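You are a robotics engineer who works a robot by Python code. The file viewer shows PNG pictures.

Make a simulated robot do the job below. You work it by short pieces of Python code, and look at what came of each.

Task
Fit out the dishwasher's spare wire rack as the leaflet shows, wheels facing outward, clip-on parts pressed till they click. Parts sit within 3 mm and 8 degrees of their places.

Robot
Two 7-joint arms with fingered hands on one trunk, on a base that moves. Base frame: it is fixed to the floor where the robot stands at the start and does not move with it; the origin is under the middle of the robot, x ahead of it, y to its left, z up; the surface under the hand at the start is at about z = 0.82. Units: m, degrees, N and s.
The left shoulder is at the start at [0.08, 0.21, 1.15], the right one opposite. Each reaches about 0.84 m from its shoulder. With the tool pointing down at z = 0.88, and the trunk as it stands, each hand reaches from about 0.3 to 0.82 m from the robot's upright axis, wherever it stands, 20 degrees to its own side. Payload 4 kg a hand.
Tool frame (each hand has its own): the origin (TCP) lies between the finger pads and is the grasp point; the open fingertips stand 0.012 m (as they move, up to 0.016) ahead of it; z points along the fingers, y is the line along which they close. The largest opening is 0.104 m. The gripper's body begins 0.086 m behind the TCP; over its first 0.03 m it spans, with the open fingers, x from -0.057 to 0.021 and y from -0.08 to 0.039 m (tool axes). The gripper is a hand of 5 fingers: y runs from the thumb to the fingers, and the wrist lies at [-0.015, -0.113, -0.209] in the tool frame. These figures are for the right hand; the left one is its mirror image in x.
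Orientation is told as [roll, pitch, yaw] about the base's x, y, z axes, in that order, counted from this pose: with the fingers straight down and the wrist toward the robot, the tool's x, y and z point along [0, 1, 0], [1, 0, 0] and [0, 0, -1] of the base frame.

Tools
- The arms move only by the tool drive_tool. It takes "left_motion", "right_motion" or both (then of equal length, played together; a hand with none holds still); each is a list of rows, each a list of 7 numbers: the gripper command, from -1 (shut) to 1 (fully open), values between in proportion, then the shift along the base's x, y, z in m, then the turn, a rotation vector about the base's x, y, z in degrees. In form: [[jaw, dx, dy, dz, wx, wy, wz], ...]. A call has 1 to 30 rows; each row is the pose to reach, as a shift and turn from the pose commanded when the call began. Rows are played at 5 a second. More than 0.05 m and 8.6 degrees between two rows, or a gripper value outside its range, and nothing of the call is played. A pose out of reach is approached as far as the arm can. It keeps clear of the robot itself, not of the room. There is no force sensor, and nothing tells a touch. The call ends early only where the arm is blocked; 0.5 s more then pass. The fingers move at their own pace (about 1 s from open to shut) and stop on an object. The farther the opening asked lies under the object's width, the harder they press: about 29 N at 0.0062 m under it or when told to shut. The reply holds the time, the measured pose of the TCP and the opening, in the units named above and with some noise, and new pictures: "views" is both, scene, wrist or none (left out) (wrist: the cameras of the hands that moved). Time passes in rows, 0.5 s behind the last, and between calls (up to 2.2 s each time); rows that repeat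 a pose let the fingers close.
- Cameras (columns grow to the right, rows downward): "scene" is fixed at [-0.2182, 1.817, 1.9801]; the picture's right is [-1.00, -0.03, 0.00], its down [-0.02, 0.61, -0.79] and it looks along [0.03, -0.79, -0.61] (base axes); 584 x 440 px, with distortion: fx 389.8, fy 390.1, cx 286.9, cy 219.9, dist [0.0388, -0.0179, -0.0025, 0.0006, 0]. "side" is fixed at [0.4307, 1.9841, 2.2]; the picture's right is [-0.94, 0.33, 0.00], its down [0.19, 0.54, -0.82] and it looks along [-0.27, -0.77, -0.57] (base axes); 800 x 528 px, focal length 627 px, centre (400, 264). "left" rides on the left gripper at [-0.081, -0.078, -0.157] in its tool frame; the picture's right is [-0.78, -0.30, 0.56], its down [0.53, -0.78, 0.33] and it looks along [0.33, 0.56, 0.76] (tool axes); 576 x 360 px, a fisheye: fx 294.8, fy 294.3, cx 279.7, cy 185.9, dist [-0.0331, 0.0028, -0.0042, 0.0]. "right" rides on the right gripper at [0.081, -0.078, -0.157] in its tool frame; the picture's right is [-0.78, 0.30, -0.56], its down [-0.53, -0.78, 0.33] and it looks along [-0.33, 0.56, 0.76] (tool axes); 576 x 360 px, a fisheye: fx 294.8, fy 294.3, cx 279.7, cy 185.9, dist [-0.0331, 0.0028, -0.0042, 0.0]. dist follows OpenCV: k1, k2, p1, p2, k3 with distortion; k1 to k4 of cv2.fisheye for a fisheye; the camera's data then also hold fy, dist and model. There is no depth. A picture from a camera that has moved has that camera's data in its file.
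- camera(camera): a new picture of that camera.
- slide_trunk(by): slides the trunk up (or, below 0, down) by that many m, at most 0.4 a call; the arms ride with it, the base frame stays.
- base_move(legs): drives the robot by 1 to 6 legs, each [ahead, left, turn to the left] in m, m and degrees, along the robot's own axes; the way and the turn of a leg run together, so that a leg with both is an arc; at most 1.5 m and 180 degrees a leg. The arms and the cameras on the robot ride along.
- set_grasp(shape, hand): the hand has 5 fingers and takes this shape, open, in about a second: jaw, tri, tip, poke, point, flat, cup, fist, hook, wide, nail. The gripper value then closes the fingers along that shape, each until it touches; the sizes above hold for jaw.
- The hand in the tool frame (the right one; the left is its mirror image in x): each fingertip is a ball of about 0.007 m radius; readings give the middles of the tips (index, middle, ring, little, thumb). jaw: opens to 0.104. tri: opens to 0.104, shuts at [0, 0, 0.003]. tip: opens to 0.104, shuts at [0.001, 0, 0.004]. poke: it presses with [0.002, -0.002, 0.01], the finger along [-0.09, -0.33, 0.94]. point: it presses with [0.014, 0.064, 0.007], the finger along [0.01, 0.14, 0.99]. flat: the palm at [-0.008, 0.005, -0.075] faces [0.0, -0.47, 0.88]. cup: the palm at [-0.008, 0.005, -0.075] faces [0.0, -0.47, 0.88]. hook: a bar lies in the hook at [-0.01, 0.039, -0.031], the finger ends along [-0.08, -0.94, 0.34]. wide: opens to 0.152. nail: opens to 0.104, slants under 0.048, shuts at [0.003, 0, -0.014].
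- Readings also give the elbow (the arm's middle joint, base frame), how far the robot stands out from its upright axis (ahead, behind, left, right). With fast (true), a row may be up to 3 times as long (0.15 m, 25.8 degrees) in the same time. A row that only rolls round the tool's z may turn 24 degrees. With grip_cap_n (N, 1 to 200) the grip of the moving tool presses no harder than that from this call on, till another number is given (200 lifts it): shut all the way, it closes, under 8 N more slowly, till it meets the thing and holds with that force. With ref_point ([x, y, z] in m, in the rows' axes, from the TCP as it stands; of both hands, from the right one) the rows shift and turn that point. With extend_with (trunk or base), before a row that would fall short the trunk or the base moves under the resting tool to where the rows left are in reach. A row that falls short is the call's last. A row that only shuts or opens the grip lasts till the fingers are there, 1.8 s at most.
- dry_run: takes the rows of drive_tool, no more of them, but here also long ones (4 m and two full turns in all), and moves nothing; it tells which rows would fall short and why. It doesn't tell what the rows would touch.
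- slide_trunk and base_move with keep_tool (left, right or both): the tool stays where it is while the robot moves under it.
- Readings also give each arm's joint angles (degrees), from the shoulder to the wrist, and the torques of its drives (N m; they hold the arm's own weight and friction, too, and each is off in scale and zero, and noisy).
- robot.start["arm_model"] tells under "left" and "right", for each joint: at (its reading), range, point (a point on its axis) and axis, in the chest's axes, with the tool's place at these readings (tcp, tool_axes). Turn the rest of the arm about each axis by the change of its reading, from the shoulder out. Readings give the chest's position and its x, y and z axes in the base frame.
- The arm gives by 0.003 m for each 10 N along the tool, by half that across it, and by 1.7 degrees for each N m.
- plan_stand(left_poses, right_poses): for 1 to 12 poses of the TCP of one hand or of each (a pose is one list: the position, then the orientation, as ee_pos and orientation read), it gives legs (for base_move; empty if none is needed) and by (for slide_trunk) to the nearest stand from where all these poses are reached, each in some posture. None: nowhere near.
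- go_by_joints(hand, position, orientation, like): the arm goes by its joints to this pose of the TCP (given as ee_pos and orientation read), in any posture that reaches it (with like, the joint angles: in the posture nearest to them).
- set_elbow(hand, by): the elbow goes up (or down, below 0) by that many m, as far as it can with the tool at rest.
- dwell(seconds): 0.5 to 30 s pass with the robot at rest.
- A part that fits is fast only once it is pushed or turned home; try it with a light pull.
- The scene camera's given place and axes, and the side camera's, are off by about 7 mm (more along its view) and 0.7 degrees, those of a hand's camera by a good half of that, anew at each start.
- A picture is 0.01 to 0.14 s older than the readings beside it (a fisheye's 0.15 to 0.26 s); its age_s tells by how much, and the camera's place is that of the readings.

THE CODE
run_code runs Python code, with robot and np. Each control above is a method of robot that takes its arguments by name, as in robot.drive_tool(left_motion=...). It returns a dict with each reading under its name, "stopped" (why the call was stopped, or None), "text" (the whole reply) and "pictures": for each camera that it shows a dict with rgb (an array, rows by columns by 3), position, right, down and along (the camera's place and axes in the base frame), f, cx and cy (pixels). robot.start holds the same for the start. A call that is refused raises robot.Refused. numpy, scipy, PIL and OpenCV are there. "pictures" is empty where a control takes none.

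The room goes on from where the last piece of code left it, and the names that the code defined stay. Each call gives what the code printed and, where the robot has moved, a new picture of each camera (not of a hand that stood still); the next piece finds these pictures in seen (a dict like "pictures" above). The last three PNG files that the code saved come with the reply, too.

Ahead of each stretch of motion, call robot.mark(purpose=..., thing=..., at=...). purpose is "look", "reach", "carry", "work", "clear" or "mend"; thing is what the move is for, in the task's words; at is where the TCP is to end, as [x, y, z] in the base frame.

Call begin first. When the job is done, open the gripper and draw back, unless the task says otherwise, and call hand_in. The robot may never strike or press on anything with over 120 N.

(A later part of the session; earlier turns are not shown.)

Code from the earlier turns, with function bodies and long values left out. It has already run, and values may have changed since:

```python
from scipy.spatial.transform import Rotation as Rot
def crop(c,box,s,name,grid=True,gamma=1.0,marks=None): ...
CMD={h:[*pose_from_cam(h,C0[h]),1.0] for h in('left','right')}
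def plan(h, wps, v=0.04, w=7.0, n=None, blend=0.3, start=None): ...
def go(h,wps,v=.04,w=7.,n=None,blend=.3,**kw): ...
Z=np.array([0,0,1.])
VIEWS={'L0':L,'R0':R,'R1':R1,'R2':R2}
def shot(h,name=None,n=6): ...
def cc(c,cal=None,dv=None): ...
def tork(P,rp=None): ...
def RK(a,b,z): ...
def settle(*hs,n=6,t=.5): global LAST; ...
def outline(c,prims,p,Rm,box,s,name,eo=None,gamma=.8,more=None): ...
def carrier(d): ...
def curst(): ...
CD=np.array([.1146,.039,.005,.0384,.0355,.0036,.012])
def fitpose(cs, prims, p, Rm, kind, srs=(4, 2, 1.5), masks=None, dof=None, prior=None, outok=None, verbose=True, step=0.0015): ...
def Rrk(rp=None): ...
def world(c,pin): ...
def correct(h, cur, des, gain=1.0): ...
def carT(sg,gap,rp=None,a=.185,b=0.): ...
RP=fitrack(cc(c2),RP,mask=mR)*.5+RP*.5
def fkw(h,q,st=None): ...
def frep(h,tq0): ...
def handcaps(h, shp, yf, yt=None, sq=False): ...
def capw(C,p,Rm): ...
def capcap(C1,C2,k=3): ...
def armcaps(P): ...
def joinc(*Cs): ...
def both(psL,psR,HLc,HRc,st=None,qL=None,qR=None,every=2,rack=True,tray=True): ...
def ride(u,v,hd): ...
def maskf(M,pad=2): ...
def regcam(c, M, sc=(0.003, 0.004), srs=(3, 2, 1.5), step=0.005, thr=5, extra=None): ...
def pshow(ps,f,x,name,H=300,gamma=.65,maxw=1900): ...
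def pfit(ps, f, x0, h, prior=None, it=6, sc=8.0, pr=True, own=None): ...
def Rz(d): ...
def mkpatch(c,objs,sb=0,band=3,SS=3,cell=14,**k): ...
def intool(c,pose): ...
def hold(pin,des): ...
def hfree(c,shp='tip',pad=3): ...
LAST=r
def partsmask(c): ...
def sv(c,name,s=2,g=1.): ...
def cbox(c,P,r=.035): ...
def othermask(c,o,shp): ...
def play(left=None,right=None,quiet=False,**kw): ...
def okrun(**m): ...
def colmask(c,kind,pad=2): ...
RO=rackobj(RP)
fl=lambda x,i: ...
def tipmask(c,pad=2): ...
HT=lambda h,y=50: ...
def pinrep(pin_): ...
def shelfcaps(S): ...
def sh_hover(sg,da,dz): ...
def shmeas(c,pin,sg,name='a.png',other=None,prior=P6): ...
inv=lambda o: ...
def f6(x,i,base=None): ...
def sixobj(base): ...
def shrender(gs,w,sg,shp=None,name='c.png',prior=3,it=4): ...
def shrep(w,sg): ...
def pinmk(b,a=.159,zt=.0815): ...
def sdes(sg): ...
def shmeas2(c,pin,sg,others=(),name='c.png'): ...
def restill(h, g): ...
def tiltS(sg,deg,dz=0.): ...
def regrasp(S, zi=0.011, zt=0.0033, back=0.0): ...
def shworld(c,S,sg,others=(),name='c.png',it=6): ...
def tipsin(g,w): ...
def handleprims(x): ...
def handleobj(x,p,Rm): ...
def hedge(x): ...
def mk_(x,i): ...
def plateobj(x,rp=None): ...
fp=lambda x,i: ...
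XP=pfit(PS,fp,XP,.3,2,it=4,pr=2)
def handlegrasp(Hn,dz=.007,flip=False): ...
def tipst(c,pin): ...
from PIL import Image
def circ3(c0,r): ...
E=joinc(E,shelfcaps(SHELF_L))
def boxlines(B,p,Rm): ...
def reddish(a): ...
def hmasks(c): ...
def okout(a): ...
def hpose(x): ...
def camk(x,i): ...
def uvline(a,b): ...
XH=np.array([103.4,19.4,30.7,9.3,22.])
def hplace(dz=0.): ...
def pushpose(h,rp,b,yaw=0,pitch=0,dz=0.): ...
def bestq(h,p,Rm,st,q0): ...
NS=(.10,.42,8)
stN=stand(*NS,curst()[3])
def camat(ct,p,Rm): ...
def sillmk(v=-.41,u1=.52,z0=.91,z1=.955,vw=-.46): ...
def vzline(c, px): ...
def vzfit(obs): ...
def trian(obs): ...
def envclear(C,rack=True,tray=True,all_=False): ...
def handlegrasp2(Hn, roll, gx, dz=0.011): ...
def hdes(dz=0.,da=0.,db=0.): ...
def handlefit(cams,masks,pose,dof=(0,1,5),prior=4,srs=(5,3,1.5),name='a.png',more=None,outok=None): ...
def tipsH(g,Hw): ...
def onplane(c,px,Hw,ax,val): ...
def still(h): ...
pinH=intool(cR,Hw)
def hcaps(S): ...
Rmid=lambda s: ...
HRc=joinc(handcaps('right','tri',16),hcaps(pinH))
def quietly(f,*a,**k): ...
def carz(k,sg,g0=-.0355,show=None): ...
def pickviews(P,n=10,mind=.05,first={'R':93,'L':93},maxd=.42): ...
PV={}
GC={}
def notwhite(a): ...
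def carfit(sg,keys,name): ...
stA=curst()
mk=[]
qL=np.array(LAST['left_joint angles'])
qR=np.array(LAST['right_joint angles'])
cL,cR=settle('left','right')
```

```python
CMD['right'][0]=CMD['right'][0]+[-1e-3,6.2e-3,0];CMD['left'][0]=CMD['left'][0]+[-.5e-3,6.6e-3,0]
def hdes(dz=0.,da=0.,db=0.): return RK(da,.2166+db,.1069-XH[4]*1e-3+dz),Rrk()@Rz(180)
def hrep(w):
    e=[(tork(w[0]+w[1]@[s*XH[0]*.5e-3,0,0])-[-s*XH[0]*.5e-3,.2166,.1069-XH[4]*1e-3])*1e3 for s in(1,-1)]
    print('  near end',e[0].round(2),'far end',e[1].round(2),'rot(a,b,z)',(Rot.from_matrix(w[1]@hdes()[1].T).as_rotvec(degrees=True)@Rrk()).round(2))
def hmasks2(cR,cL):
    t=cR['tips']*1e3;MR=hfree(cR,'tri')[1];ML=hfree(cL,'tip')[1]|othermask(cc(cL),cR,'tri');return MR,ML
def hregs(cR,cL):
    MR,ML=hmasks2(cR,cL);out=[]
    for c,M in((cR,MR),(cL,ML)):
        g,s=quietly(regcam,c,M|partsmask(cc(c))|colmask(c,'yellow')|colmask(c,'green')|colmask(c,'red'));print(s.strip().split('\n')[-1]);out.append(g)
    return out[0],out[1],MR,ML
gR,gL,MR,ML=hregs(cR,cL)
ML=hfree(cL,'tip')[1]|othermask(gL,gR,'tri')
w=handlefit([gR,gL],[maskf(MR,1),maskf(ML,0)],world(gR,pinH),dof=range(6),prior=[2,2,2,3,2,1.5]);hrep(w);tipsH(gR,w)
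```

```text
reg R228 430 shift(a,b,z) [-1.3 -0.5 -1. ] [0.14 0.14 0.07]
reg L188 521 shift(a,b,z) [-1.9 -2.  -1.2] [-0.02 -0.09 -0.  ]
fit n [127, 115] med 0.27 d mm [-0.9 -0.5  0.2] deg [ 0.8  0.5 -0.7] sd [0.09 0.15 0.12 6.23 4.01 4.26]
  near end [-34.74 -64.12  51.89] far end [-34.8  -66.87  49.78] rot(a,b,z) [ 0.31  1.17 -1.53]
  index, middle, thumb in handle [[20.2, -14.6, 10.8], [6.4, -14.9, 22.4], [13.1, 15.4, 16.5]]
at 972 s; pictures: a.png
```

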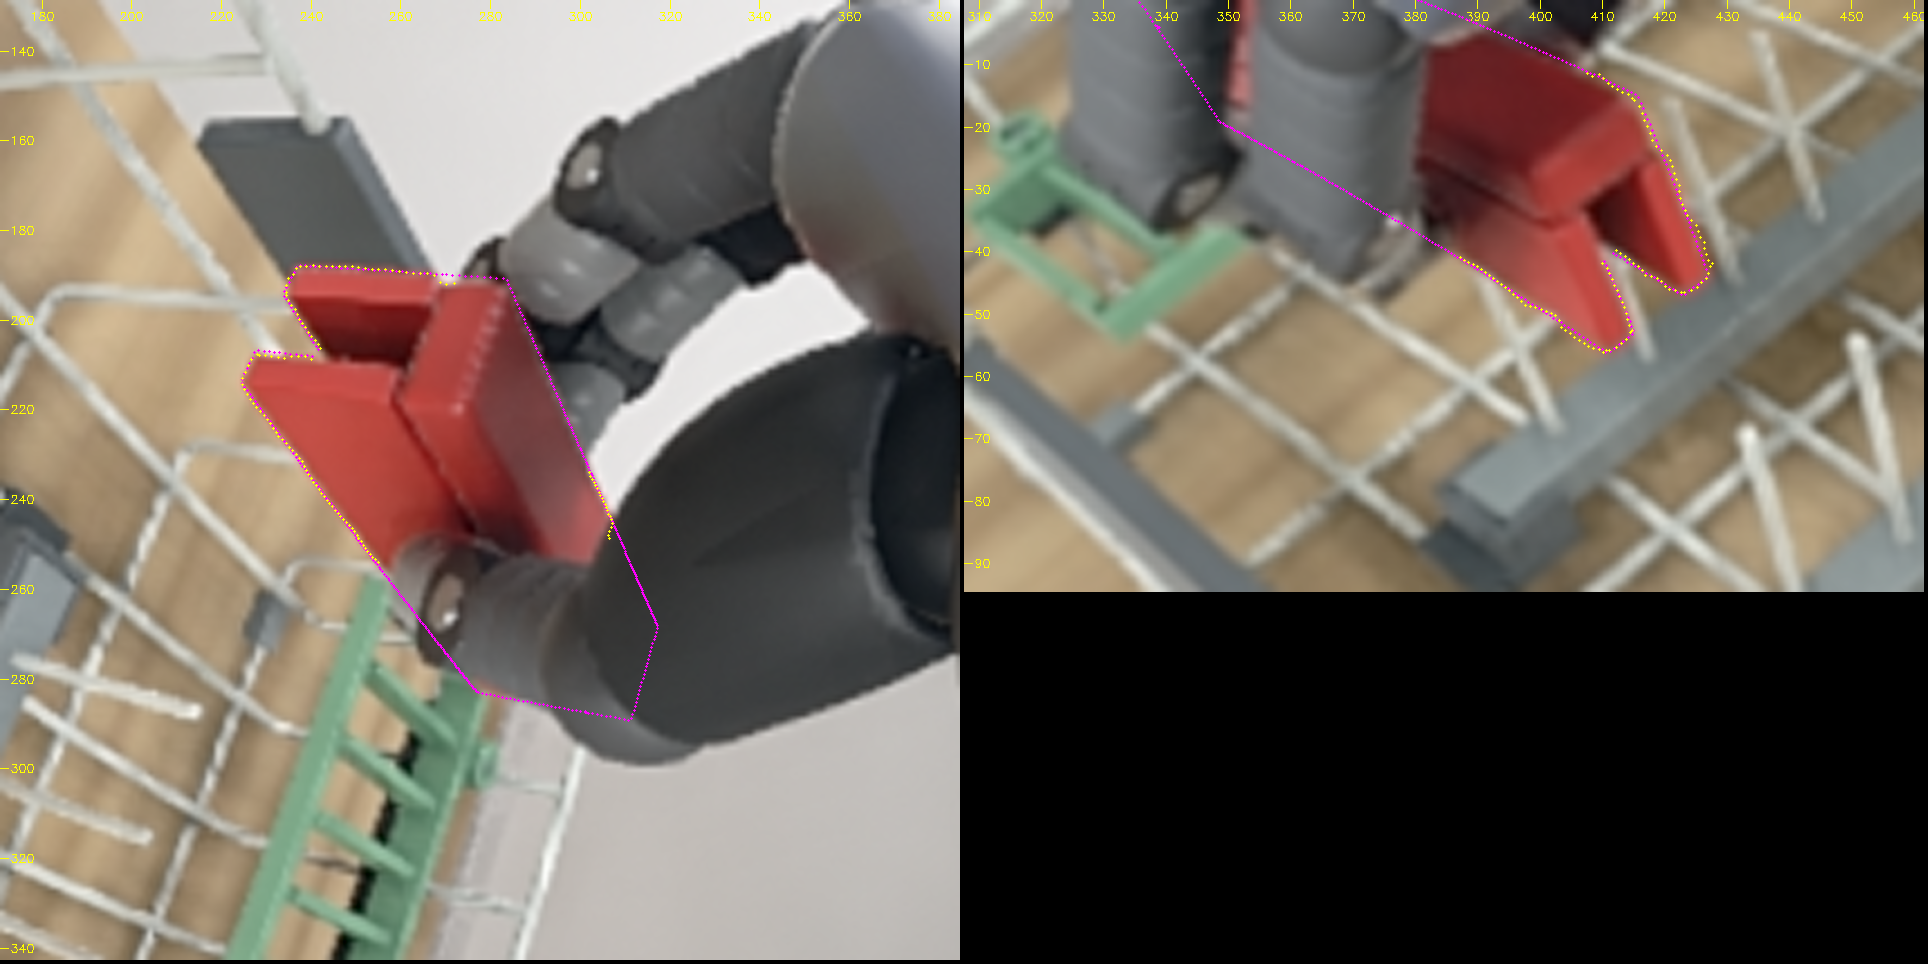

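```python
pinH=intool(gR,w)
f=lambda x,i:plateobj(XP+x)
Mr2=MR|colmask(cR,'red',3);Ml2=ML|colmask(cL,'red',3)
PS=[mkpatch(g,f(np.zeros(6),0),SS=3,band=3,static=[RO],mask=maskf(M,2)) for g,M in((gR,Mr2),(gL,Ml2))]
x=pfit(PS,f,np.zeros(6),.3,[1.5,1.5,1,1,1,.5],it=5,pr=2);print((XP+x).round(2));pshow(PS,f,x,'b.png',H=400)
p,Rm=correct('right',w,hdes(.0275))
ps=plan('right',[(p+Z*.012-Rrk()@[.004,.008,0],Rm,-1),(p,Rm,-1,.007)],v=.02,blend=.45)
oL,oR=both([CMD['left']],ps,HT('left',46),HRc,every=4,rack=False,tray=False);print(okrun(right=ps))
print(capcap(capw(handcaps('right','tri',16),*hold(pinH,hdes())),E,3))
```

```text
pfit it 3 rms 8.6 x [-0.11, 0.02, 0.38, 0.19, 0.42, 0.51] sd [0.07, 0.3, 0.07, 0.04, 0.1, 0.07]
[-55.24  54.85 213.1  220.73  75.16 107.42]
0 L [  79.   59. -110.  119.   31.  -56.   37.] 28 (179, 'table') R [-59.  19.  43.  97.  11. -67. -80.] 48 (162, 'shelf') ('palm', 'palm', 102.8)
4 L [  79.   60. -110.  119.   31.  -55.   38.] 28 (179, 'table') R [-51.  26.  32.  84.   9. -60. -79.] 55 (143, 'shelf') ('ix2', 'palm', 67.5)
7 L [  79.   61. -110.  119.   31.  -55.   38.] 28 (179, 'table') R [-48.  26.  28.  81.   9. -57. -78.] 58 (145, 'table') ('ix2', 'palm', 62.6)
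True
[('md0', 'top', 5.8), ('ix0', 'top', 6.8), ('th0', 'top', 7.2)]
at 972 s; pictures: scene, side, b.png
```

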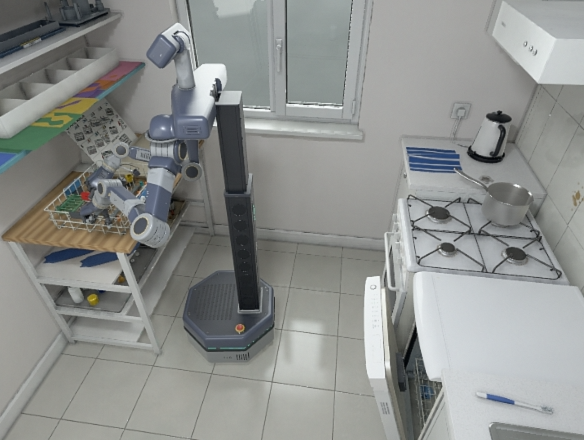

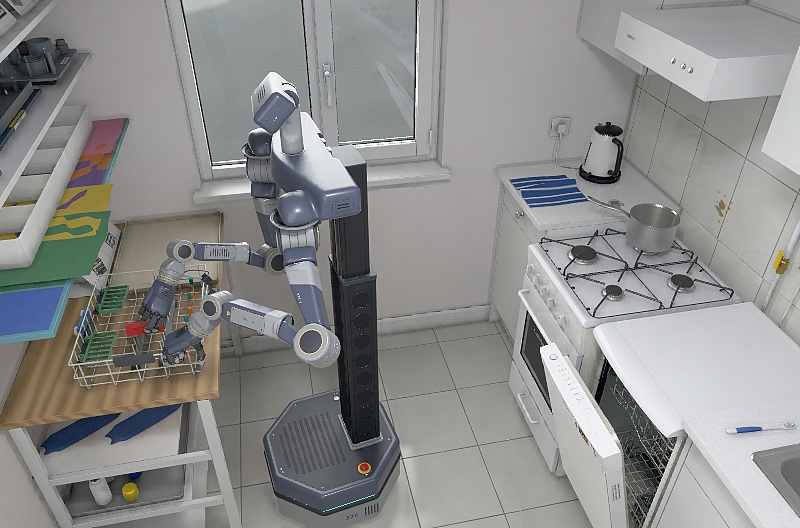

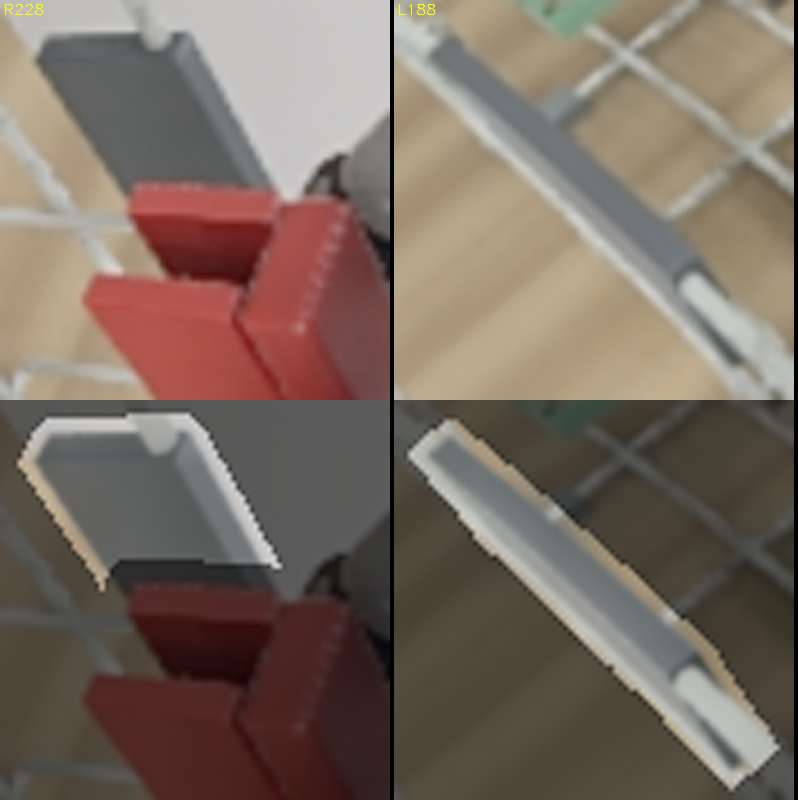

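```python
XP=np.array([-55.1,54.9,213.0,220.8,75.,107.2])
def hdes(dz=0.,da=0.,db=0.): return RK(da,.2169+db,.1072-XH[4]*1e-3+dz),Rrk()@Rz(180)
def hrep(w):
    e=[(tork(w[0]+w[1]@[s*XH[0]*.5e-3,0,0])-[-s*XH[0]*.5e-3,.2169,.1072-XH[4]*1e-3])*1e3 for s in(1,-1)]
    print('  near end',e[0].round(2),'far end',e[1].round(2),'rot(a,b,z)',(Rot.from_matrix(w[1]@hdes()[1].T).as_rotvec(degrees=True)@Rrk()).round(2))
def hmeas(cR,cL,pin,prior=[2,2,2,2,2,1.5]):
    gR,gL,MR,ML=hregs(cR,cL);ML=hfree(cL,'tip')[1]|othermask(gL,gR,'tri')
    w=handlefit([gR,gL],[maskf(MR,1),maskf(ML,0)],world(gR,pin),dof=range(6),prior=prior,srs=(4,2,1.5));hrep(w);tipsH(gR,w);return w,intool(gR,w),gR,gL
play(right=ps)
cL,cR=settle('left','right');tqR0=cR['tq']
w,pin2,gR,gL=hmeas(cR,cL,pinH)
```

```text
right t 974.2 pos [0.6979, 0.4915, 0.9614] [-36.8, -0.3, 82.7] err mm [ 0.6 -1.3 -3.4] deg [-0.5  0.6 -0.6] w 0.0151 q [-58.4, 29.5, 42.9, 81.2, 4.9, -58.4, -83.3]
shot L189
  left act-cmd [ 2.8 -0.9 -0.9] [ 0.01 -0.09  0.02] read-cmd [ 1.4 -0.3 -0.6] w 0.076 tips [[0.2, 45.7, 4.2], [9.7, -3.1, -48.1], [0.3, -45.4, 2.7]]
shot R229
  right act-cmd [ 1.  -0.7 -2.5] [-0.41  0.57 -0.63] read-cmd [ 0.5 -1.5 -3.3] w 0.0151 tips [[9.4, 13.9, 3.9], [-8.6, 14.1, 2.9], [0.5, -16.1, 3.2]]
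reg R229 320 shift(a,b,z) [-3.   0.1 -1.6] [0.12 0.06 0.14]
reg L189 468 shift(a,b,z) [-2.3 -1.3 -1. ] [-0.06 -0.06  0.01]
fit n [125, 154] med 0.29 d mm [-0.6 -0.7  0.8] deg [-0.4  0.2 -0.4] sd [0.12 0.19 0.14 6.93 4.87 4.75]
  near end [-1.84 -0.54 28.09] far end [-1.84 -1.05 27.68] rot(a,b,z) [-0.32  0.23 -0.28]
  index, middle, thumb in handle [[19.8, -15.4, 10.2], [6.1, -15.7, 21.8], [12.5, 14.5, 15.7]]
at 975 s; pictures: scene, right, side, a.png
```

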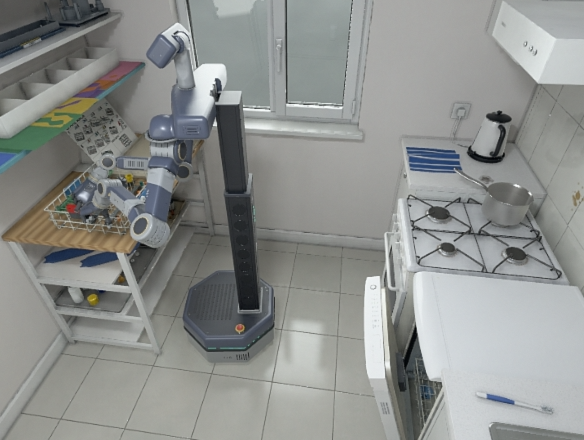

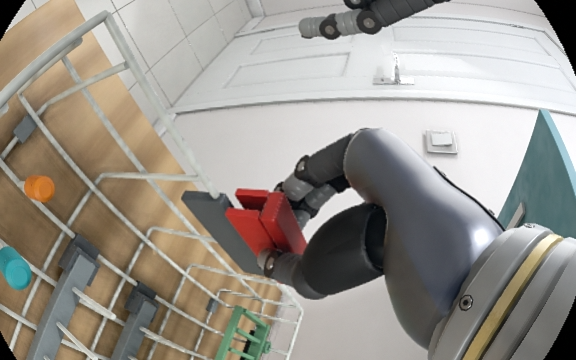

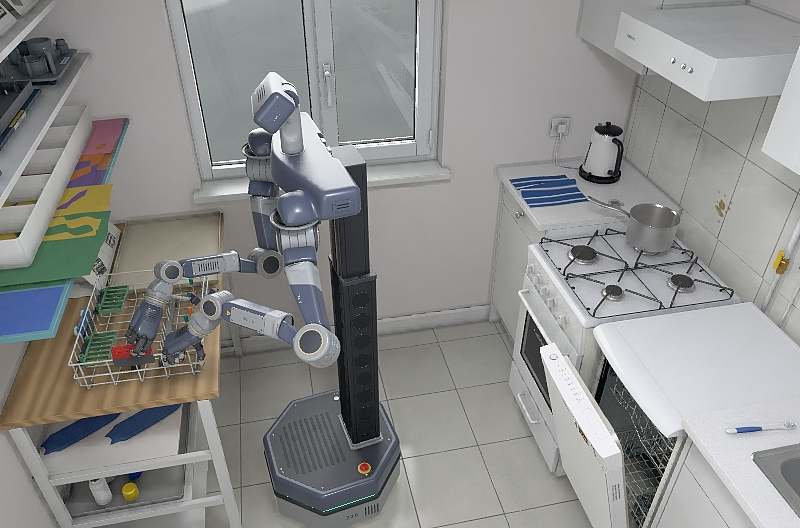

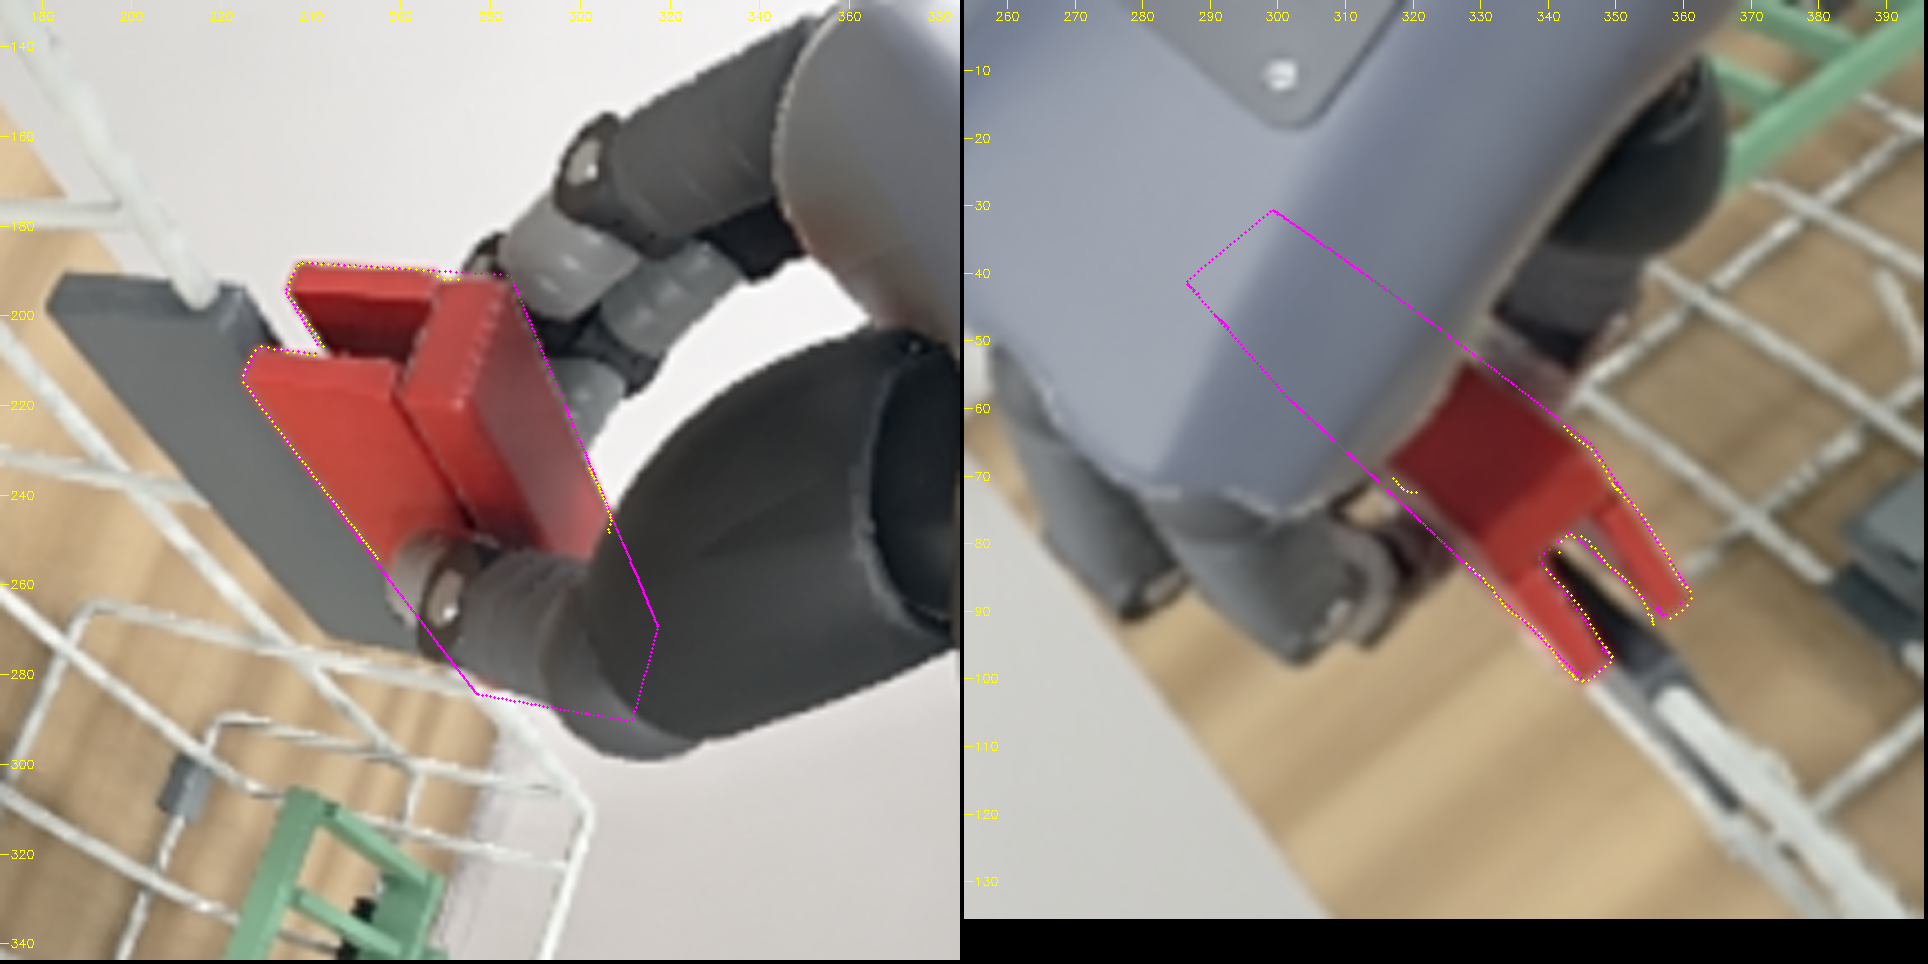

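```python
pinH=pin2;XH[3]=9.7
p,Rm=correct('right',w,hdes(.0243))
go('right',[(p,Rm,-1)],v=.002)
cL,cR=settle('left','right');frep('right',tqR0)
w,pin2,gR,gL=hmeas(cR,cL,pinH)
```

```text
right t 975.9 pos [0.6996, 0.4927, 0.9582] [-36.8, -0.3, 82.7] err mm [ 0.4 -0.5 -3. ] deg [-0.7  0.9 -0.8] w 0.0151 q [-58.0, 29.7, 42.8, 80.2, 5.1, -57.7, -83.7]
shot L190
  left act-cmd [ 2.8 -0.9 -0.9] [ 0.01 -0.09  0.02] read-cmd [ 1.3 -0.3 -0.6] w 0.076 tips [[0.2, 45.7, 4.2], [9.7, -3.1, -48.1], [0.3, -45.4, 2.7]]
shot R230
  right act-cmd [ 0.8 -1.1 -1.9] [-0.52  0.71 -0.83] read-cmd [ 0.3 -0.5 -3. ] w 0.0151 tips [[9.4, 13.9, 3.9], [-8.6, 14.1, 2.9], [0.5, -16.1, 3.2]]
  F(a,b,z) [0.  0.4 0.1] err [ 0.4 -0.4 -3. ] w 0.0151
reg R230 324 shift(a,b,z) [-2.3  0.8 -1.9] [-0.05  0.19  0.07]
reg L190 460 shift(a,b,z) [-2.2 -1.2 -1.2] [-0.08 -0.07  0.  ]
fit n [124, 110] med 0.21 d mm [ 0.7  0.5 -0.6] deg [ 1.1 -0.3  0.5] sd [0.12 0.2  0.16 5.82 5.35 5.62]
  near end [ 1.23  0.97 24.06] far end [ 1.23  1.35 23.92] rot(a,b,z) [0.87 0.08 0.21]
  index, middle, thumb in handle [[20.4, -14.7, 10.5], [6.6, -15.2, 22.1], [13.2, 15.2, 16.6]]
at 976 s; pictures: scene, right, side, a.png
```

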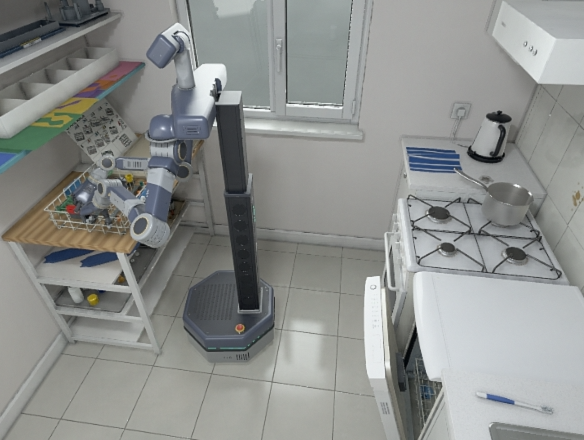

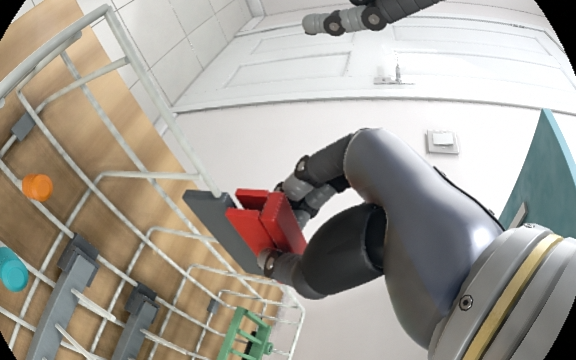

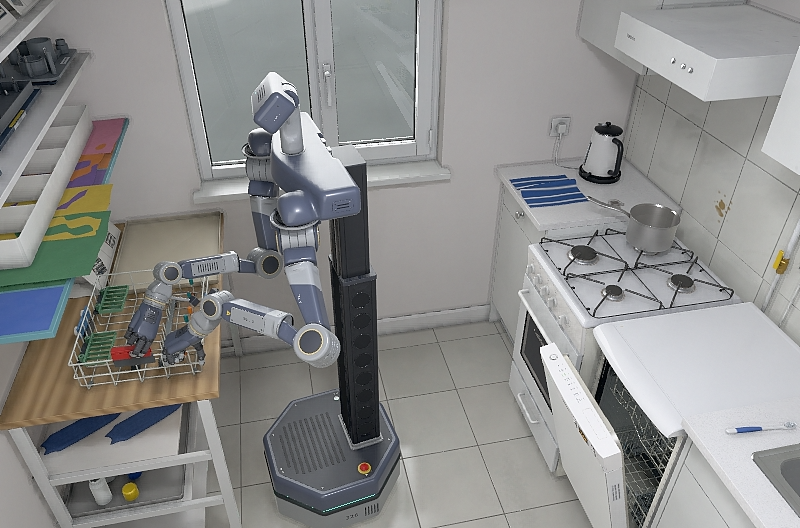

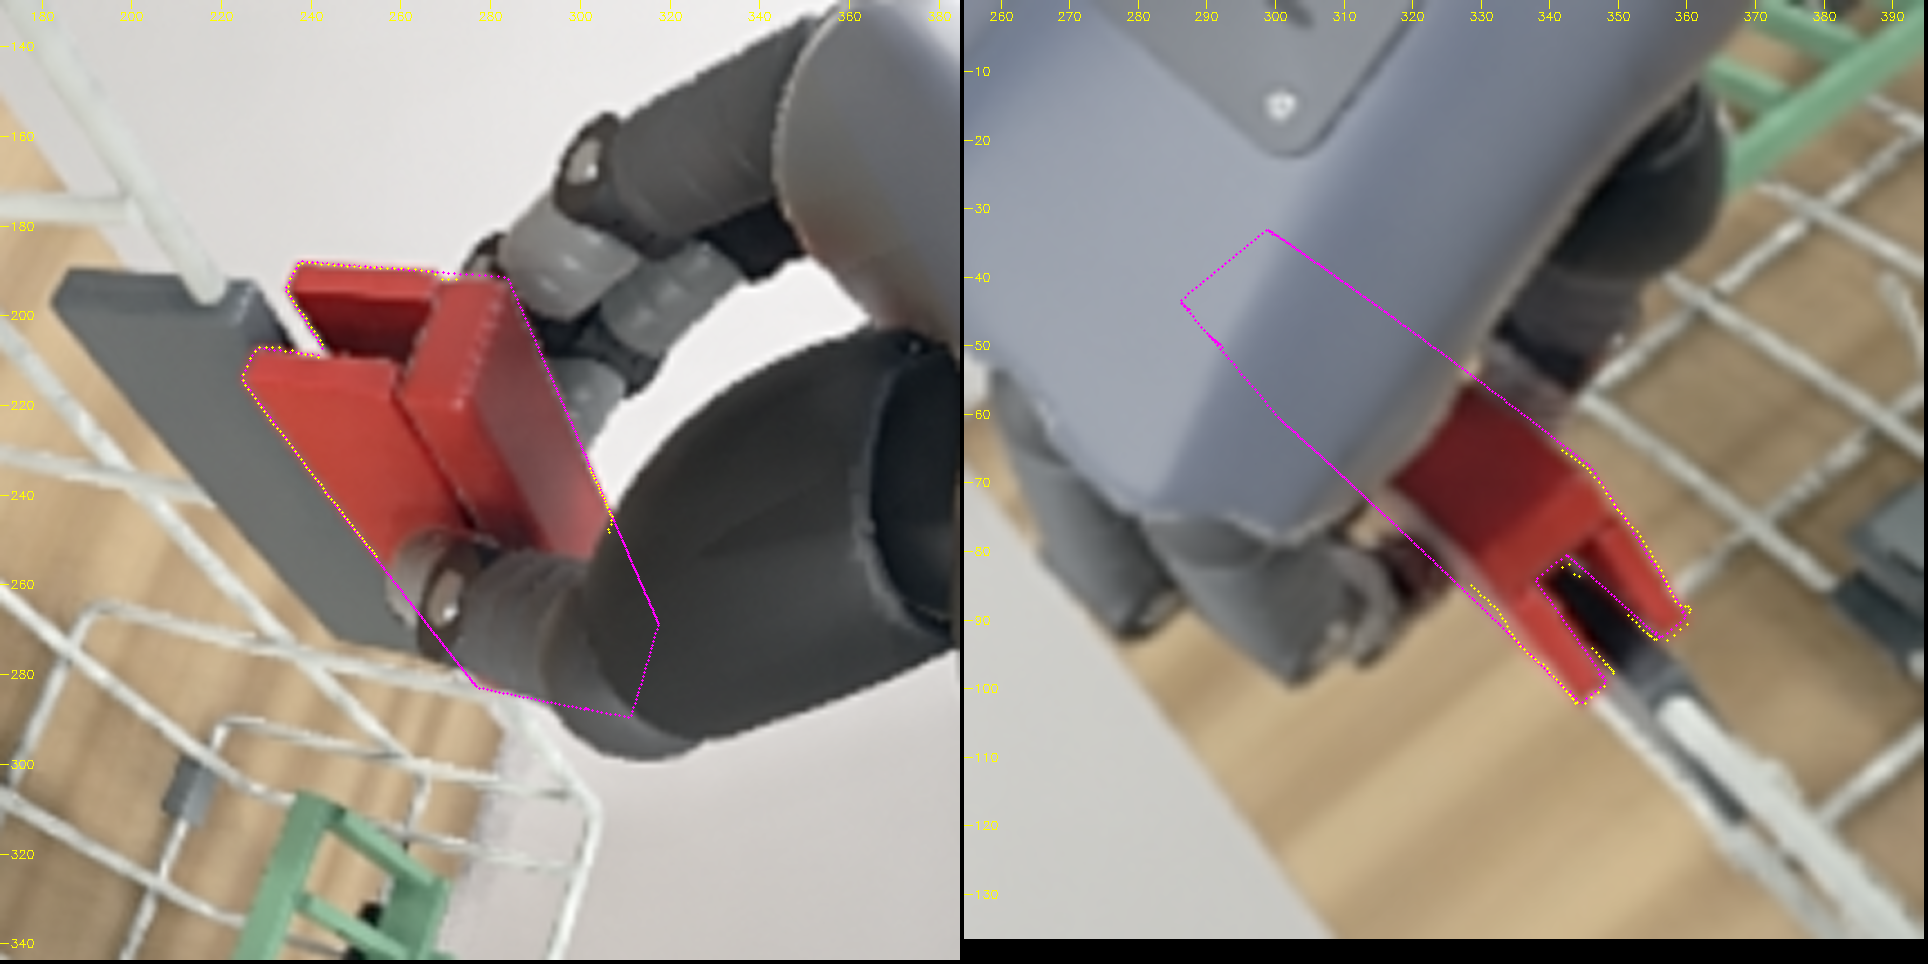

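```python
pinH=pin2;p0,R0=CMD['right'][:2]
d=Rrk()@[-.0009,-.0011,0]
go('right',[(p0+d-Z*.0006,None,-1,.001),(p0+d-Z*.007,None,-1,.003)],blend=.2)
frep('right',tqR0)
cL,cR=settle('left','right');frep('right',tqR0)
w,pin2,gR,gL=hmeas(cR,cL,pinH)
```

```text
right t 978.0 pos [0.6968, 0.492, 0.9515] [-36.8, -0.3, 82.7] err mm [-1.3 -0.2 -2.7] deg [-0.7  0.9 -0.8] w 0.0151 q [-58.2, 28.8, 42.8, 80.0, 5.7, -56.8, -83.7]
  F(a,b,z) [ 1.5  1.1 -0.9] err [-1.3 -0.4 -2.7] w 0.0151
shot L191
  left act-cmd [ 2.8 -0.9 -0.9] [ 0.01 -0.09  0.02] read-cmd [ 1.3 -0.4 -0.6] w 0.076 tips [[0.2, 45.7, 4.2], [9.7, -3.1, -48.1], [0.3, -45.4, 2.7]]
shot R231
  right act-cmd [ 0.4  1.3 -0.1] [-0.69  0.37 -0.79] read-cmd [-1.3 -0.1 -2.4] w 0.0151 tips [[9.4, 13.9, 3.9], [-8.6, 14.1, 2.9], [0.5, -16.1, 3.2]]
  F(a,b,z) [-0.1  0.   0.1] err [-1.3 -0.3 -2.4] w 0.0151
reg R231 306 shift(a,b,z) [-2.2 -1.7 -2.6] [0.1  0.42 0.02]
reg L191 431 shift(a,b,z) [-2.3 -1.3 -1. ] [-0.05 -0.07  0.01]
fit n [113, 123] med 0.25 d mm [-0.2  0.   0.1] deg [-1.   0.2 -0.2] sd [0.11 0.17 0.14 5.61 4.68 5.03]
  near end [-0.52 -0.61 18.19] far end [-0.52 -0.57 18.27] rot(a,b,z) [-0.13 -0.05  0.02]
  index, middle, thumb in handle [[20.2, -14.9, 10.6], [6.4, -15.2, 22.2], [13.0, 15.1, 16.2]]
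at 978 s; pictures: scene, right, side, a.png
```

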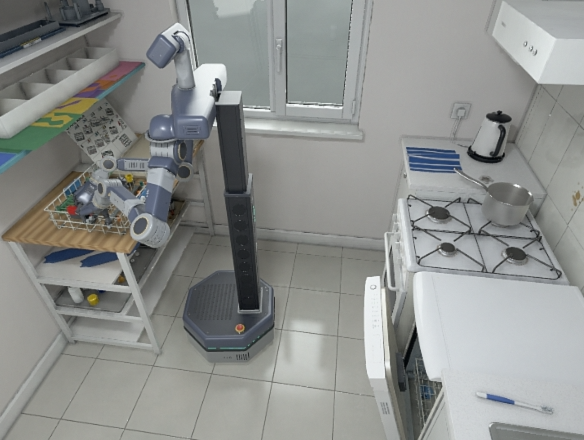

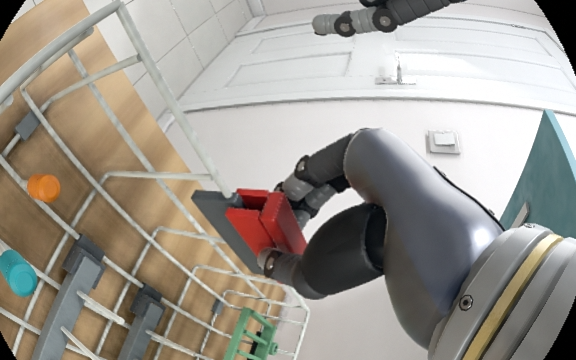

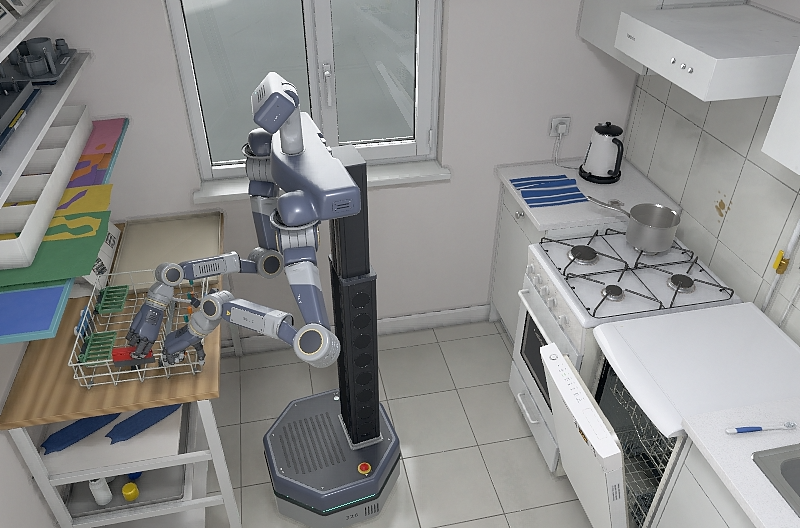

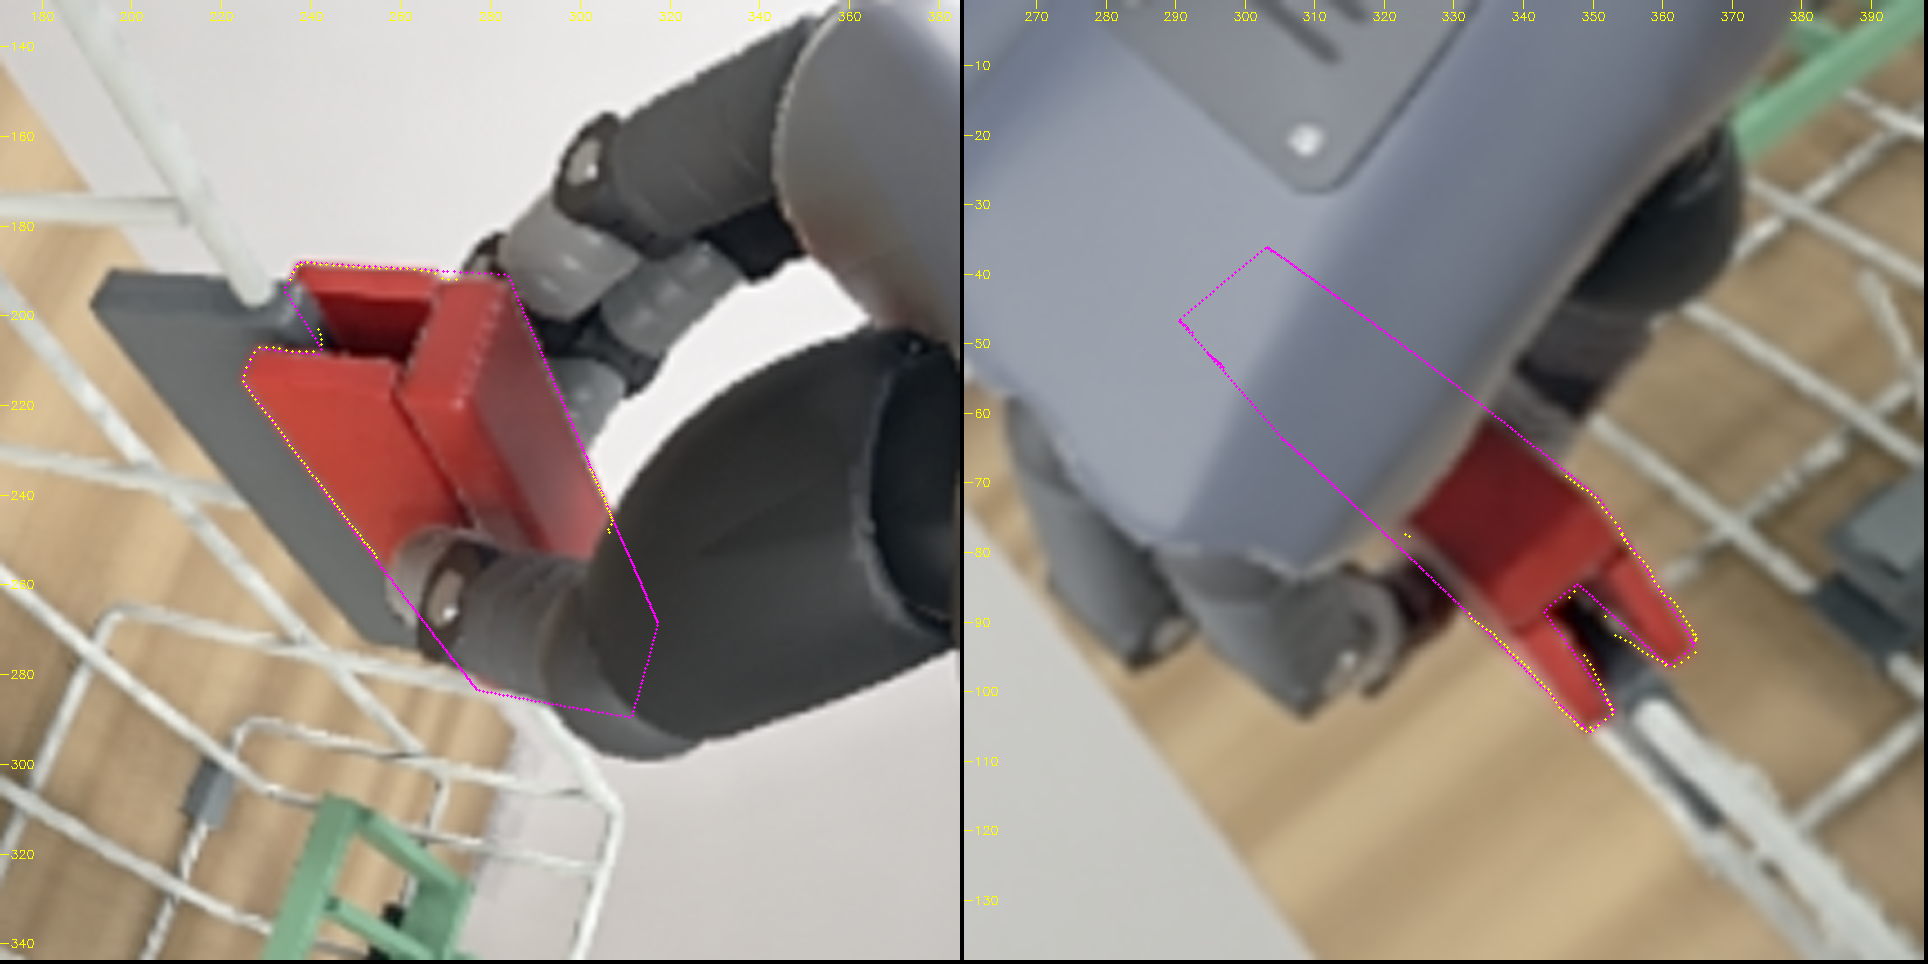

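```python
pinH=pin2;p0,R0=CMD['right'][:2]
go('right',[(p0+Rrk()@[.0007,.0003,-.0178],None,-1)],v=.004)
frep('right',tqR0)
cL,cR=settle('left','right');frep('right',tqR0)
w,pin2,gR,gL=hmeas(cR,cL,pinH)
```

```text
right t 980.2 pos [0.6995, 0.4916, 0.9357] [-37.4, -0.4, 82.7] err mm [ 0.7 -0.8 -0.7] deg [-0.7  0.3 -0.9] w 0.0152 q [-58.8, 28.3, 44.3, 77.5, 6.6, -53.4, -85.6]
  F(a,b,z) [-2.1  0.   3.6] err [ 0.8 -0.7 -0.7] w 0.0152
shot L192
  left act-cmd [ 2.5 -0.9 -0.8] [ 0.02 -0.11  0.02] read-cmd [ 1.  -0.4 -0.5] w 0.076 tips [[0.2, 45.7, 4.2], [9.7, -3.1, -48.1], [0.3, -45.4, 2.7]]
shot R232
  right act-cmd [1.  0.6 0.5] [-0.73  0.15 -0.81] read-cmd [ 0.7 -0.8 -0.7] w 0.0152 tips [[9.4, 13.9, 3.9], [-8.6, 14.1, 2.9], [0.5, -16.1, 3.2]]
  F(a,b,z) [-2.5 -1.7  4.2] err [ 0.8 -0.7 -0.7] w 0.0152
reg R232 289 shift(a,b,z) [-2.1 -0.6 -2. ] [0.12 0.22 0.06]
reg L192 379 shift(a,b,z) [-2.4 -1.3 -0.7] [-0.04 -0.05  0.01]
fit n [99, 145] med 0.25 d mm [-0.6 -0.3  0.7] deg [-0.1  0.1 -0.1] sd [0.11 0.2  0.16 6.12 4.72 5.3 ]
  near end [ 0.54 -0.25  2.07] far end [ 0.53 -0.33  2.82] rot(a,b,z) [-0.2  -0.41 -0.05]
  index, middle, thumb in handle [[19.7, -15.3, 10.0], [5.9, -15.6, 21.6], [12.4, 14.7, 15.5]]
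at 981 s; pictures: scene, right, side, a.png
```

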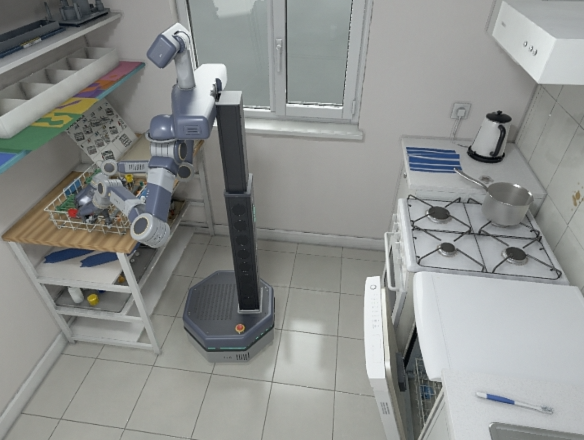

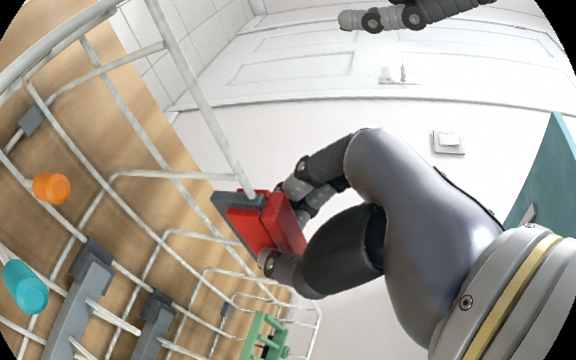

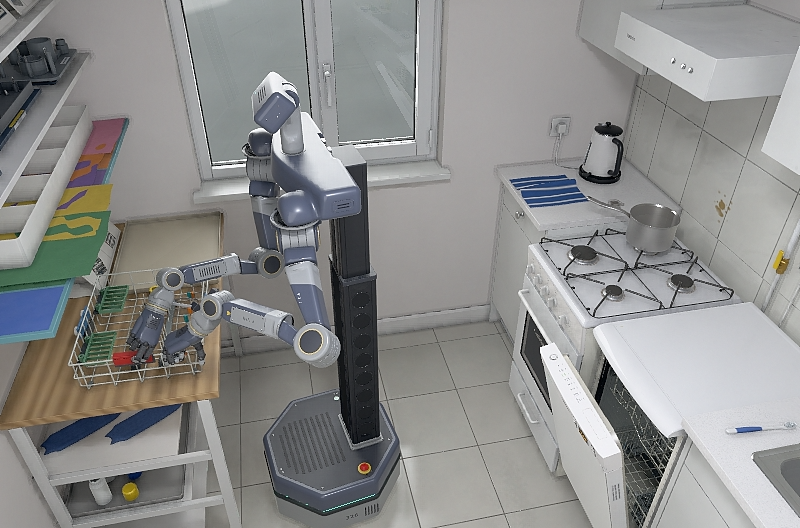

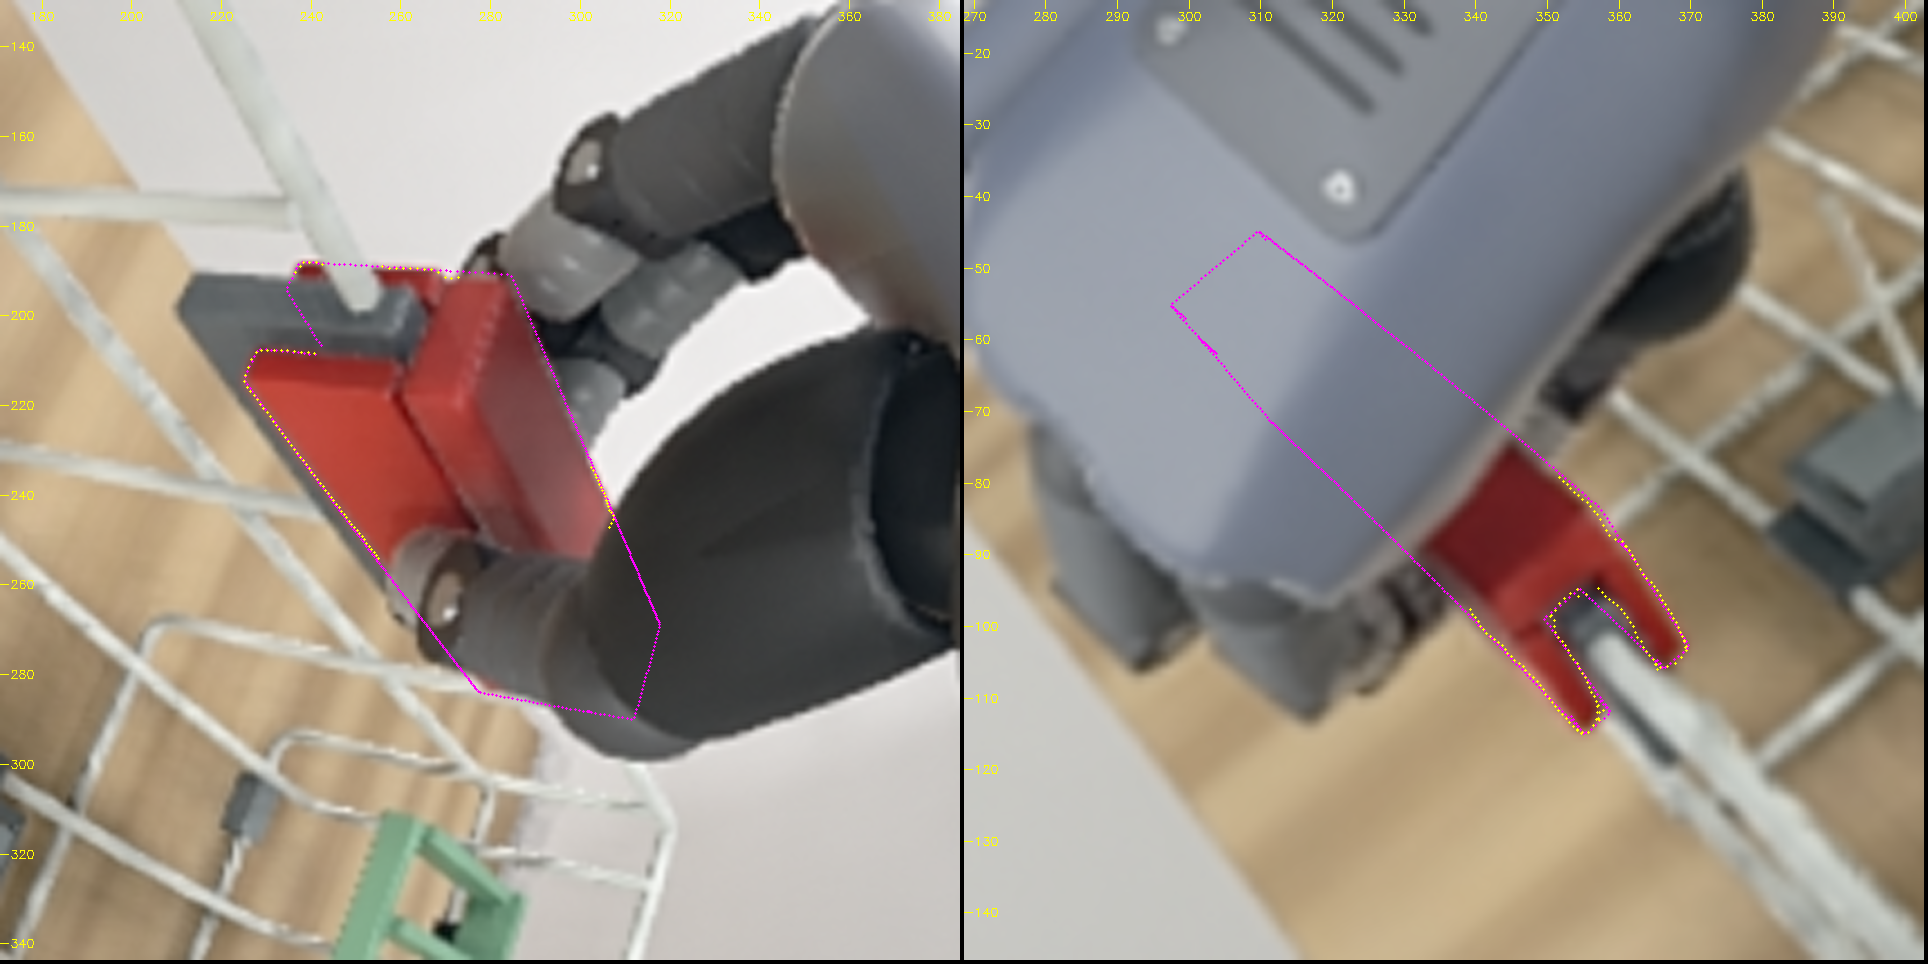

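```python
pinH=pin2;HW0=w;p0,R0=CMD['right'][:2]
robot.mark(purpose='work',thing='red handle',at=[float(x) for x in hold(pinH,hdes())[0]])
go('right',[(p0+Rrk()@[-.0007,0,-.0075],None,-1)],n=4,grip_cap_n=25)
frep('right',tqR0)
cL,cR=settle('left','right');frep('right',tqR0)
w,pin2,gR,gL=hmeas(cR,cL,pinH)
```

```text
right t 981.5 pos [0.7001, 0.4908, 0.9345] [-37.7, -0.7, 82.5] err mm [ 2.  -1.7  5.6] deg [-0.5 -0.1 -1.1] w 0.0133 q [-58.9, 27.8, 44.2, 77.2, 7.0, -52.3, -85.5]
  F(a,b,z) [-4.7 -4.6 16.1] err [ 2.2 -1.4  5.6] w 0.0133
shot L193
  left act-cmd [-0.4 -0.9 -1.6] [-0.   -0.05  0.08] read-cmd [ 0.2 -1.5  0.1] w 0.076 tips [[0.2, 45.7, 4.2], [9.7, -3.1, -48.1], [0.3, -45.4, 2.7]]
shot R233
  right act-cmd [ 1.  -0.4  5.5] [-0.28 -0.27 -1.16] read-cmd [ 2.  -1.7  5.6] w 0.0133 tips [[9.4, 12.6, 4.2], [-8.6, 14.1, 2.9], [-1.1, -15.2, 3.2]]
  F(a,b,z) [-2.5 -2.7 14.1] err [ 2.2 -1.4  5.6] w 0.0133
reg R233 285 shift(a,b,z) [-2.2  0.  -1.2] [0.02 0.17 0.17]
reg L193 362 shift(a,b,z) [ 0.2 -1.1 -0.2] [-0.06 -0.13 -0.07]
fit n [97, 149] med 0.29 d mm [-0.1 -0.8  1.6] deg [-0.7  0.6 -1.5] sd [0.11 0.21 0.15 6.34 4.92 5.72]
  near end [-0.16 -0.28  1.99] far end [-0.22 -3.54  2.64] rot(a,b,z) [-0.6  -0.35 -1.81]
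  index, middle, thumb in handle [[19.9, -14.8, 8.2], [6.4, -16.6, 20.2], [10.9, 12.8, 14.7]]
at 982 s; pictures: scene, side, a.png
```

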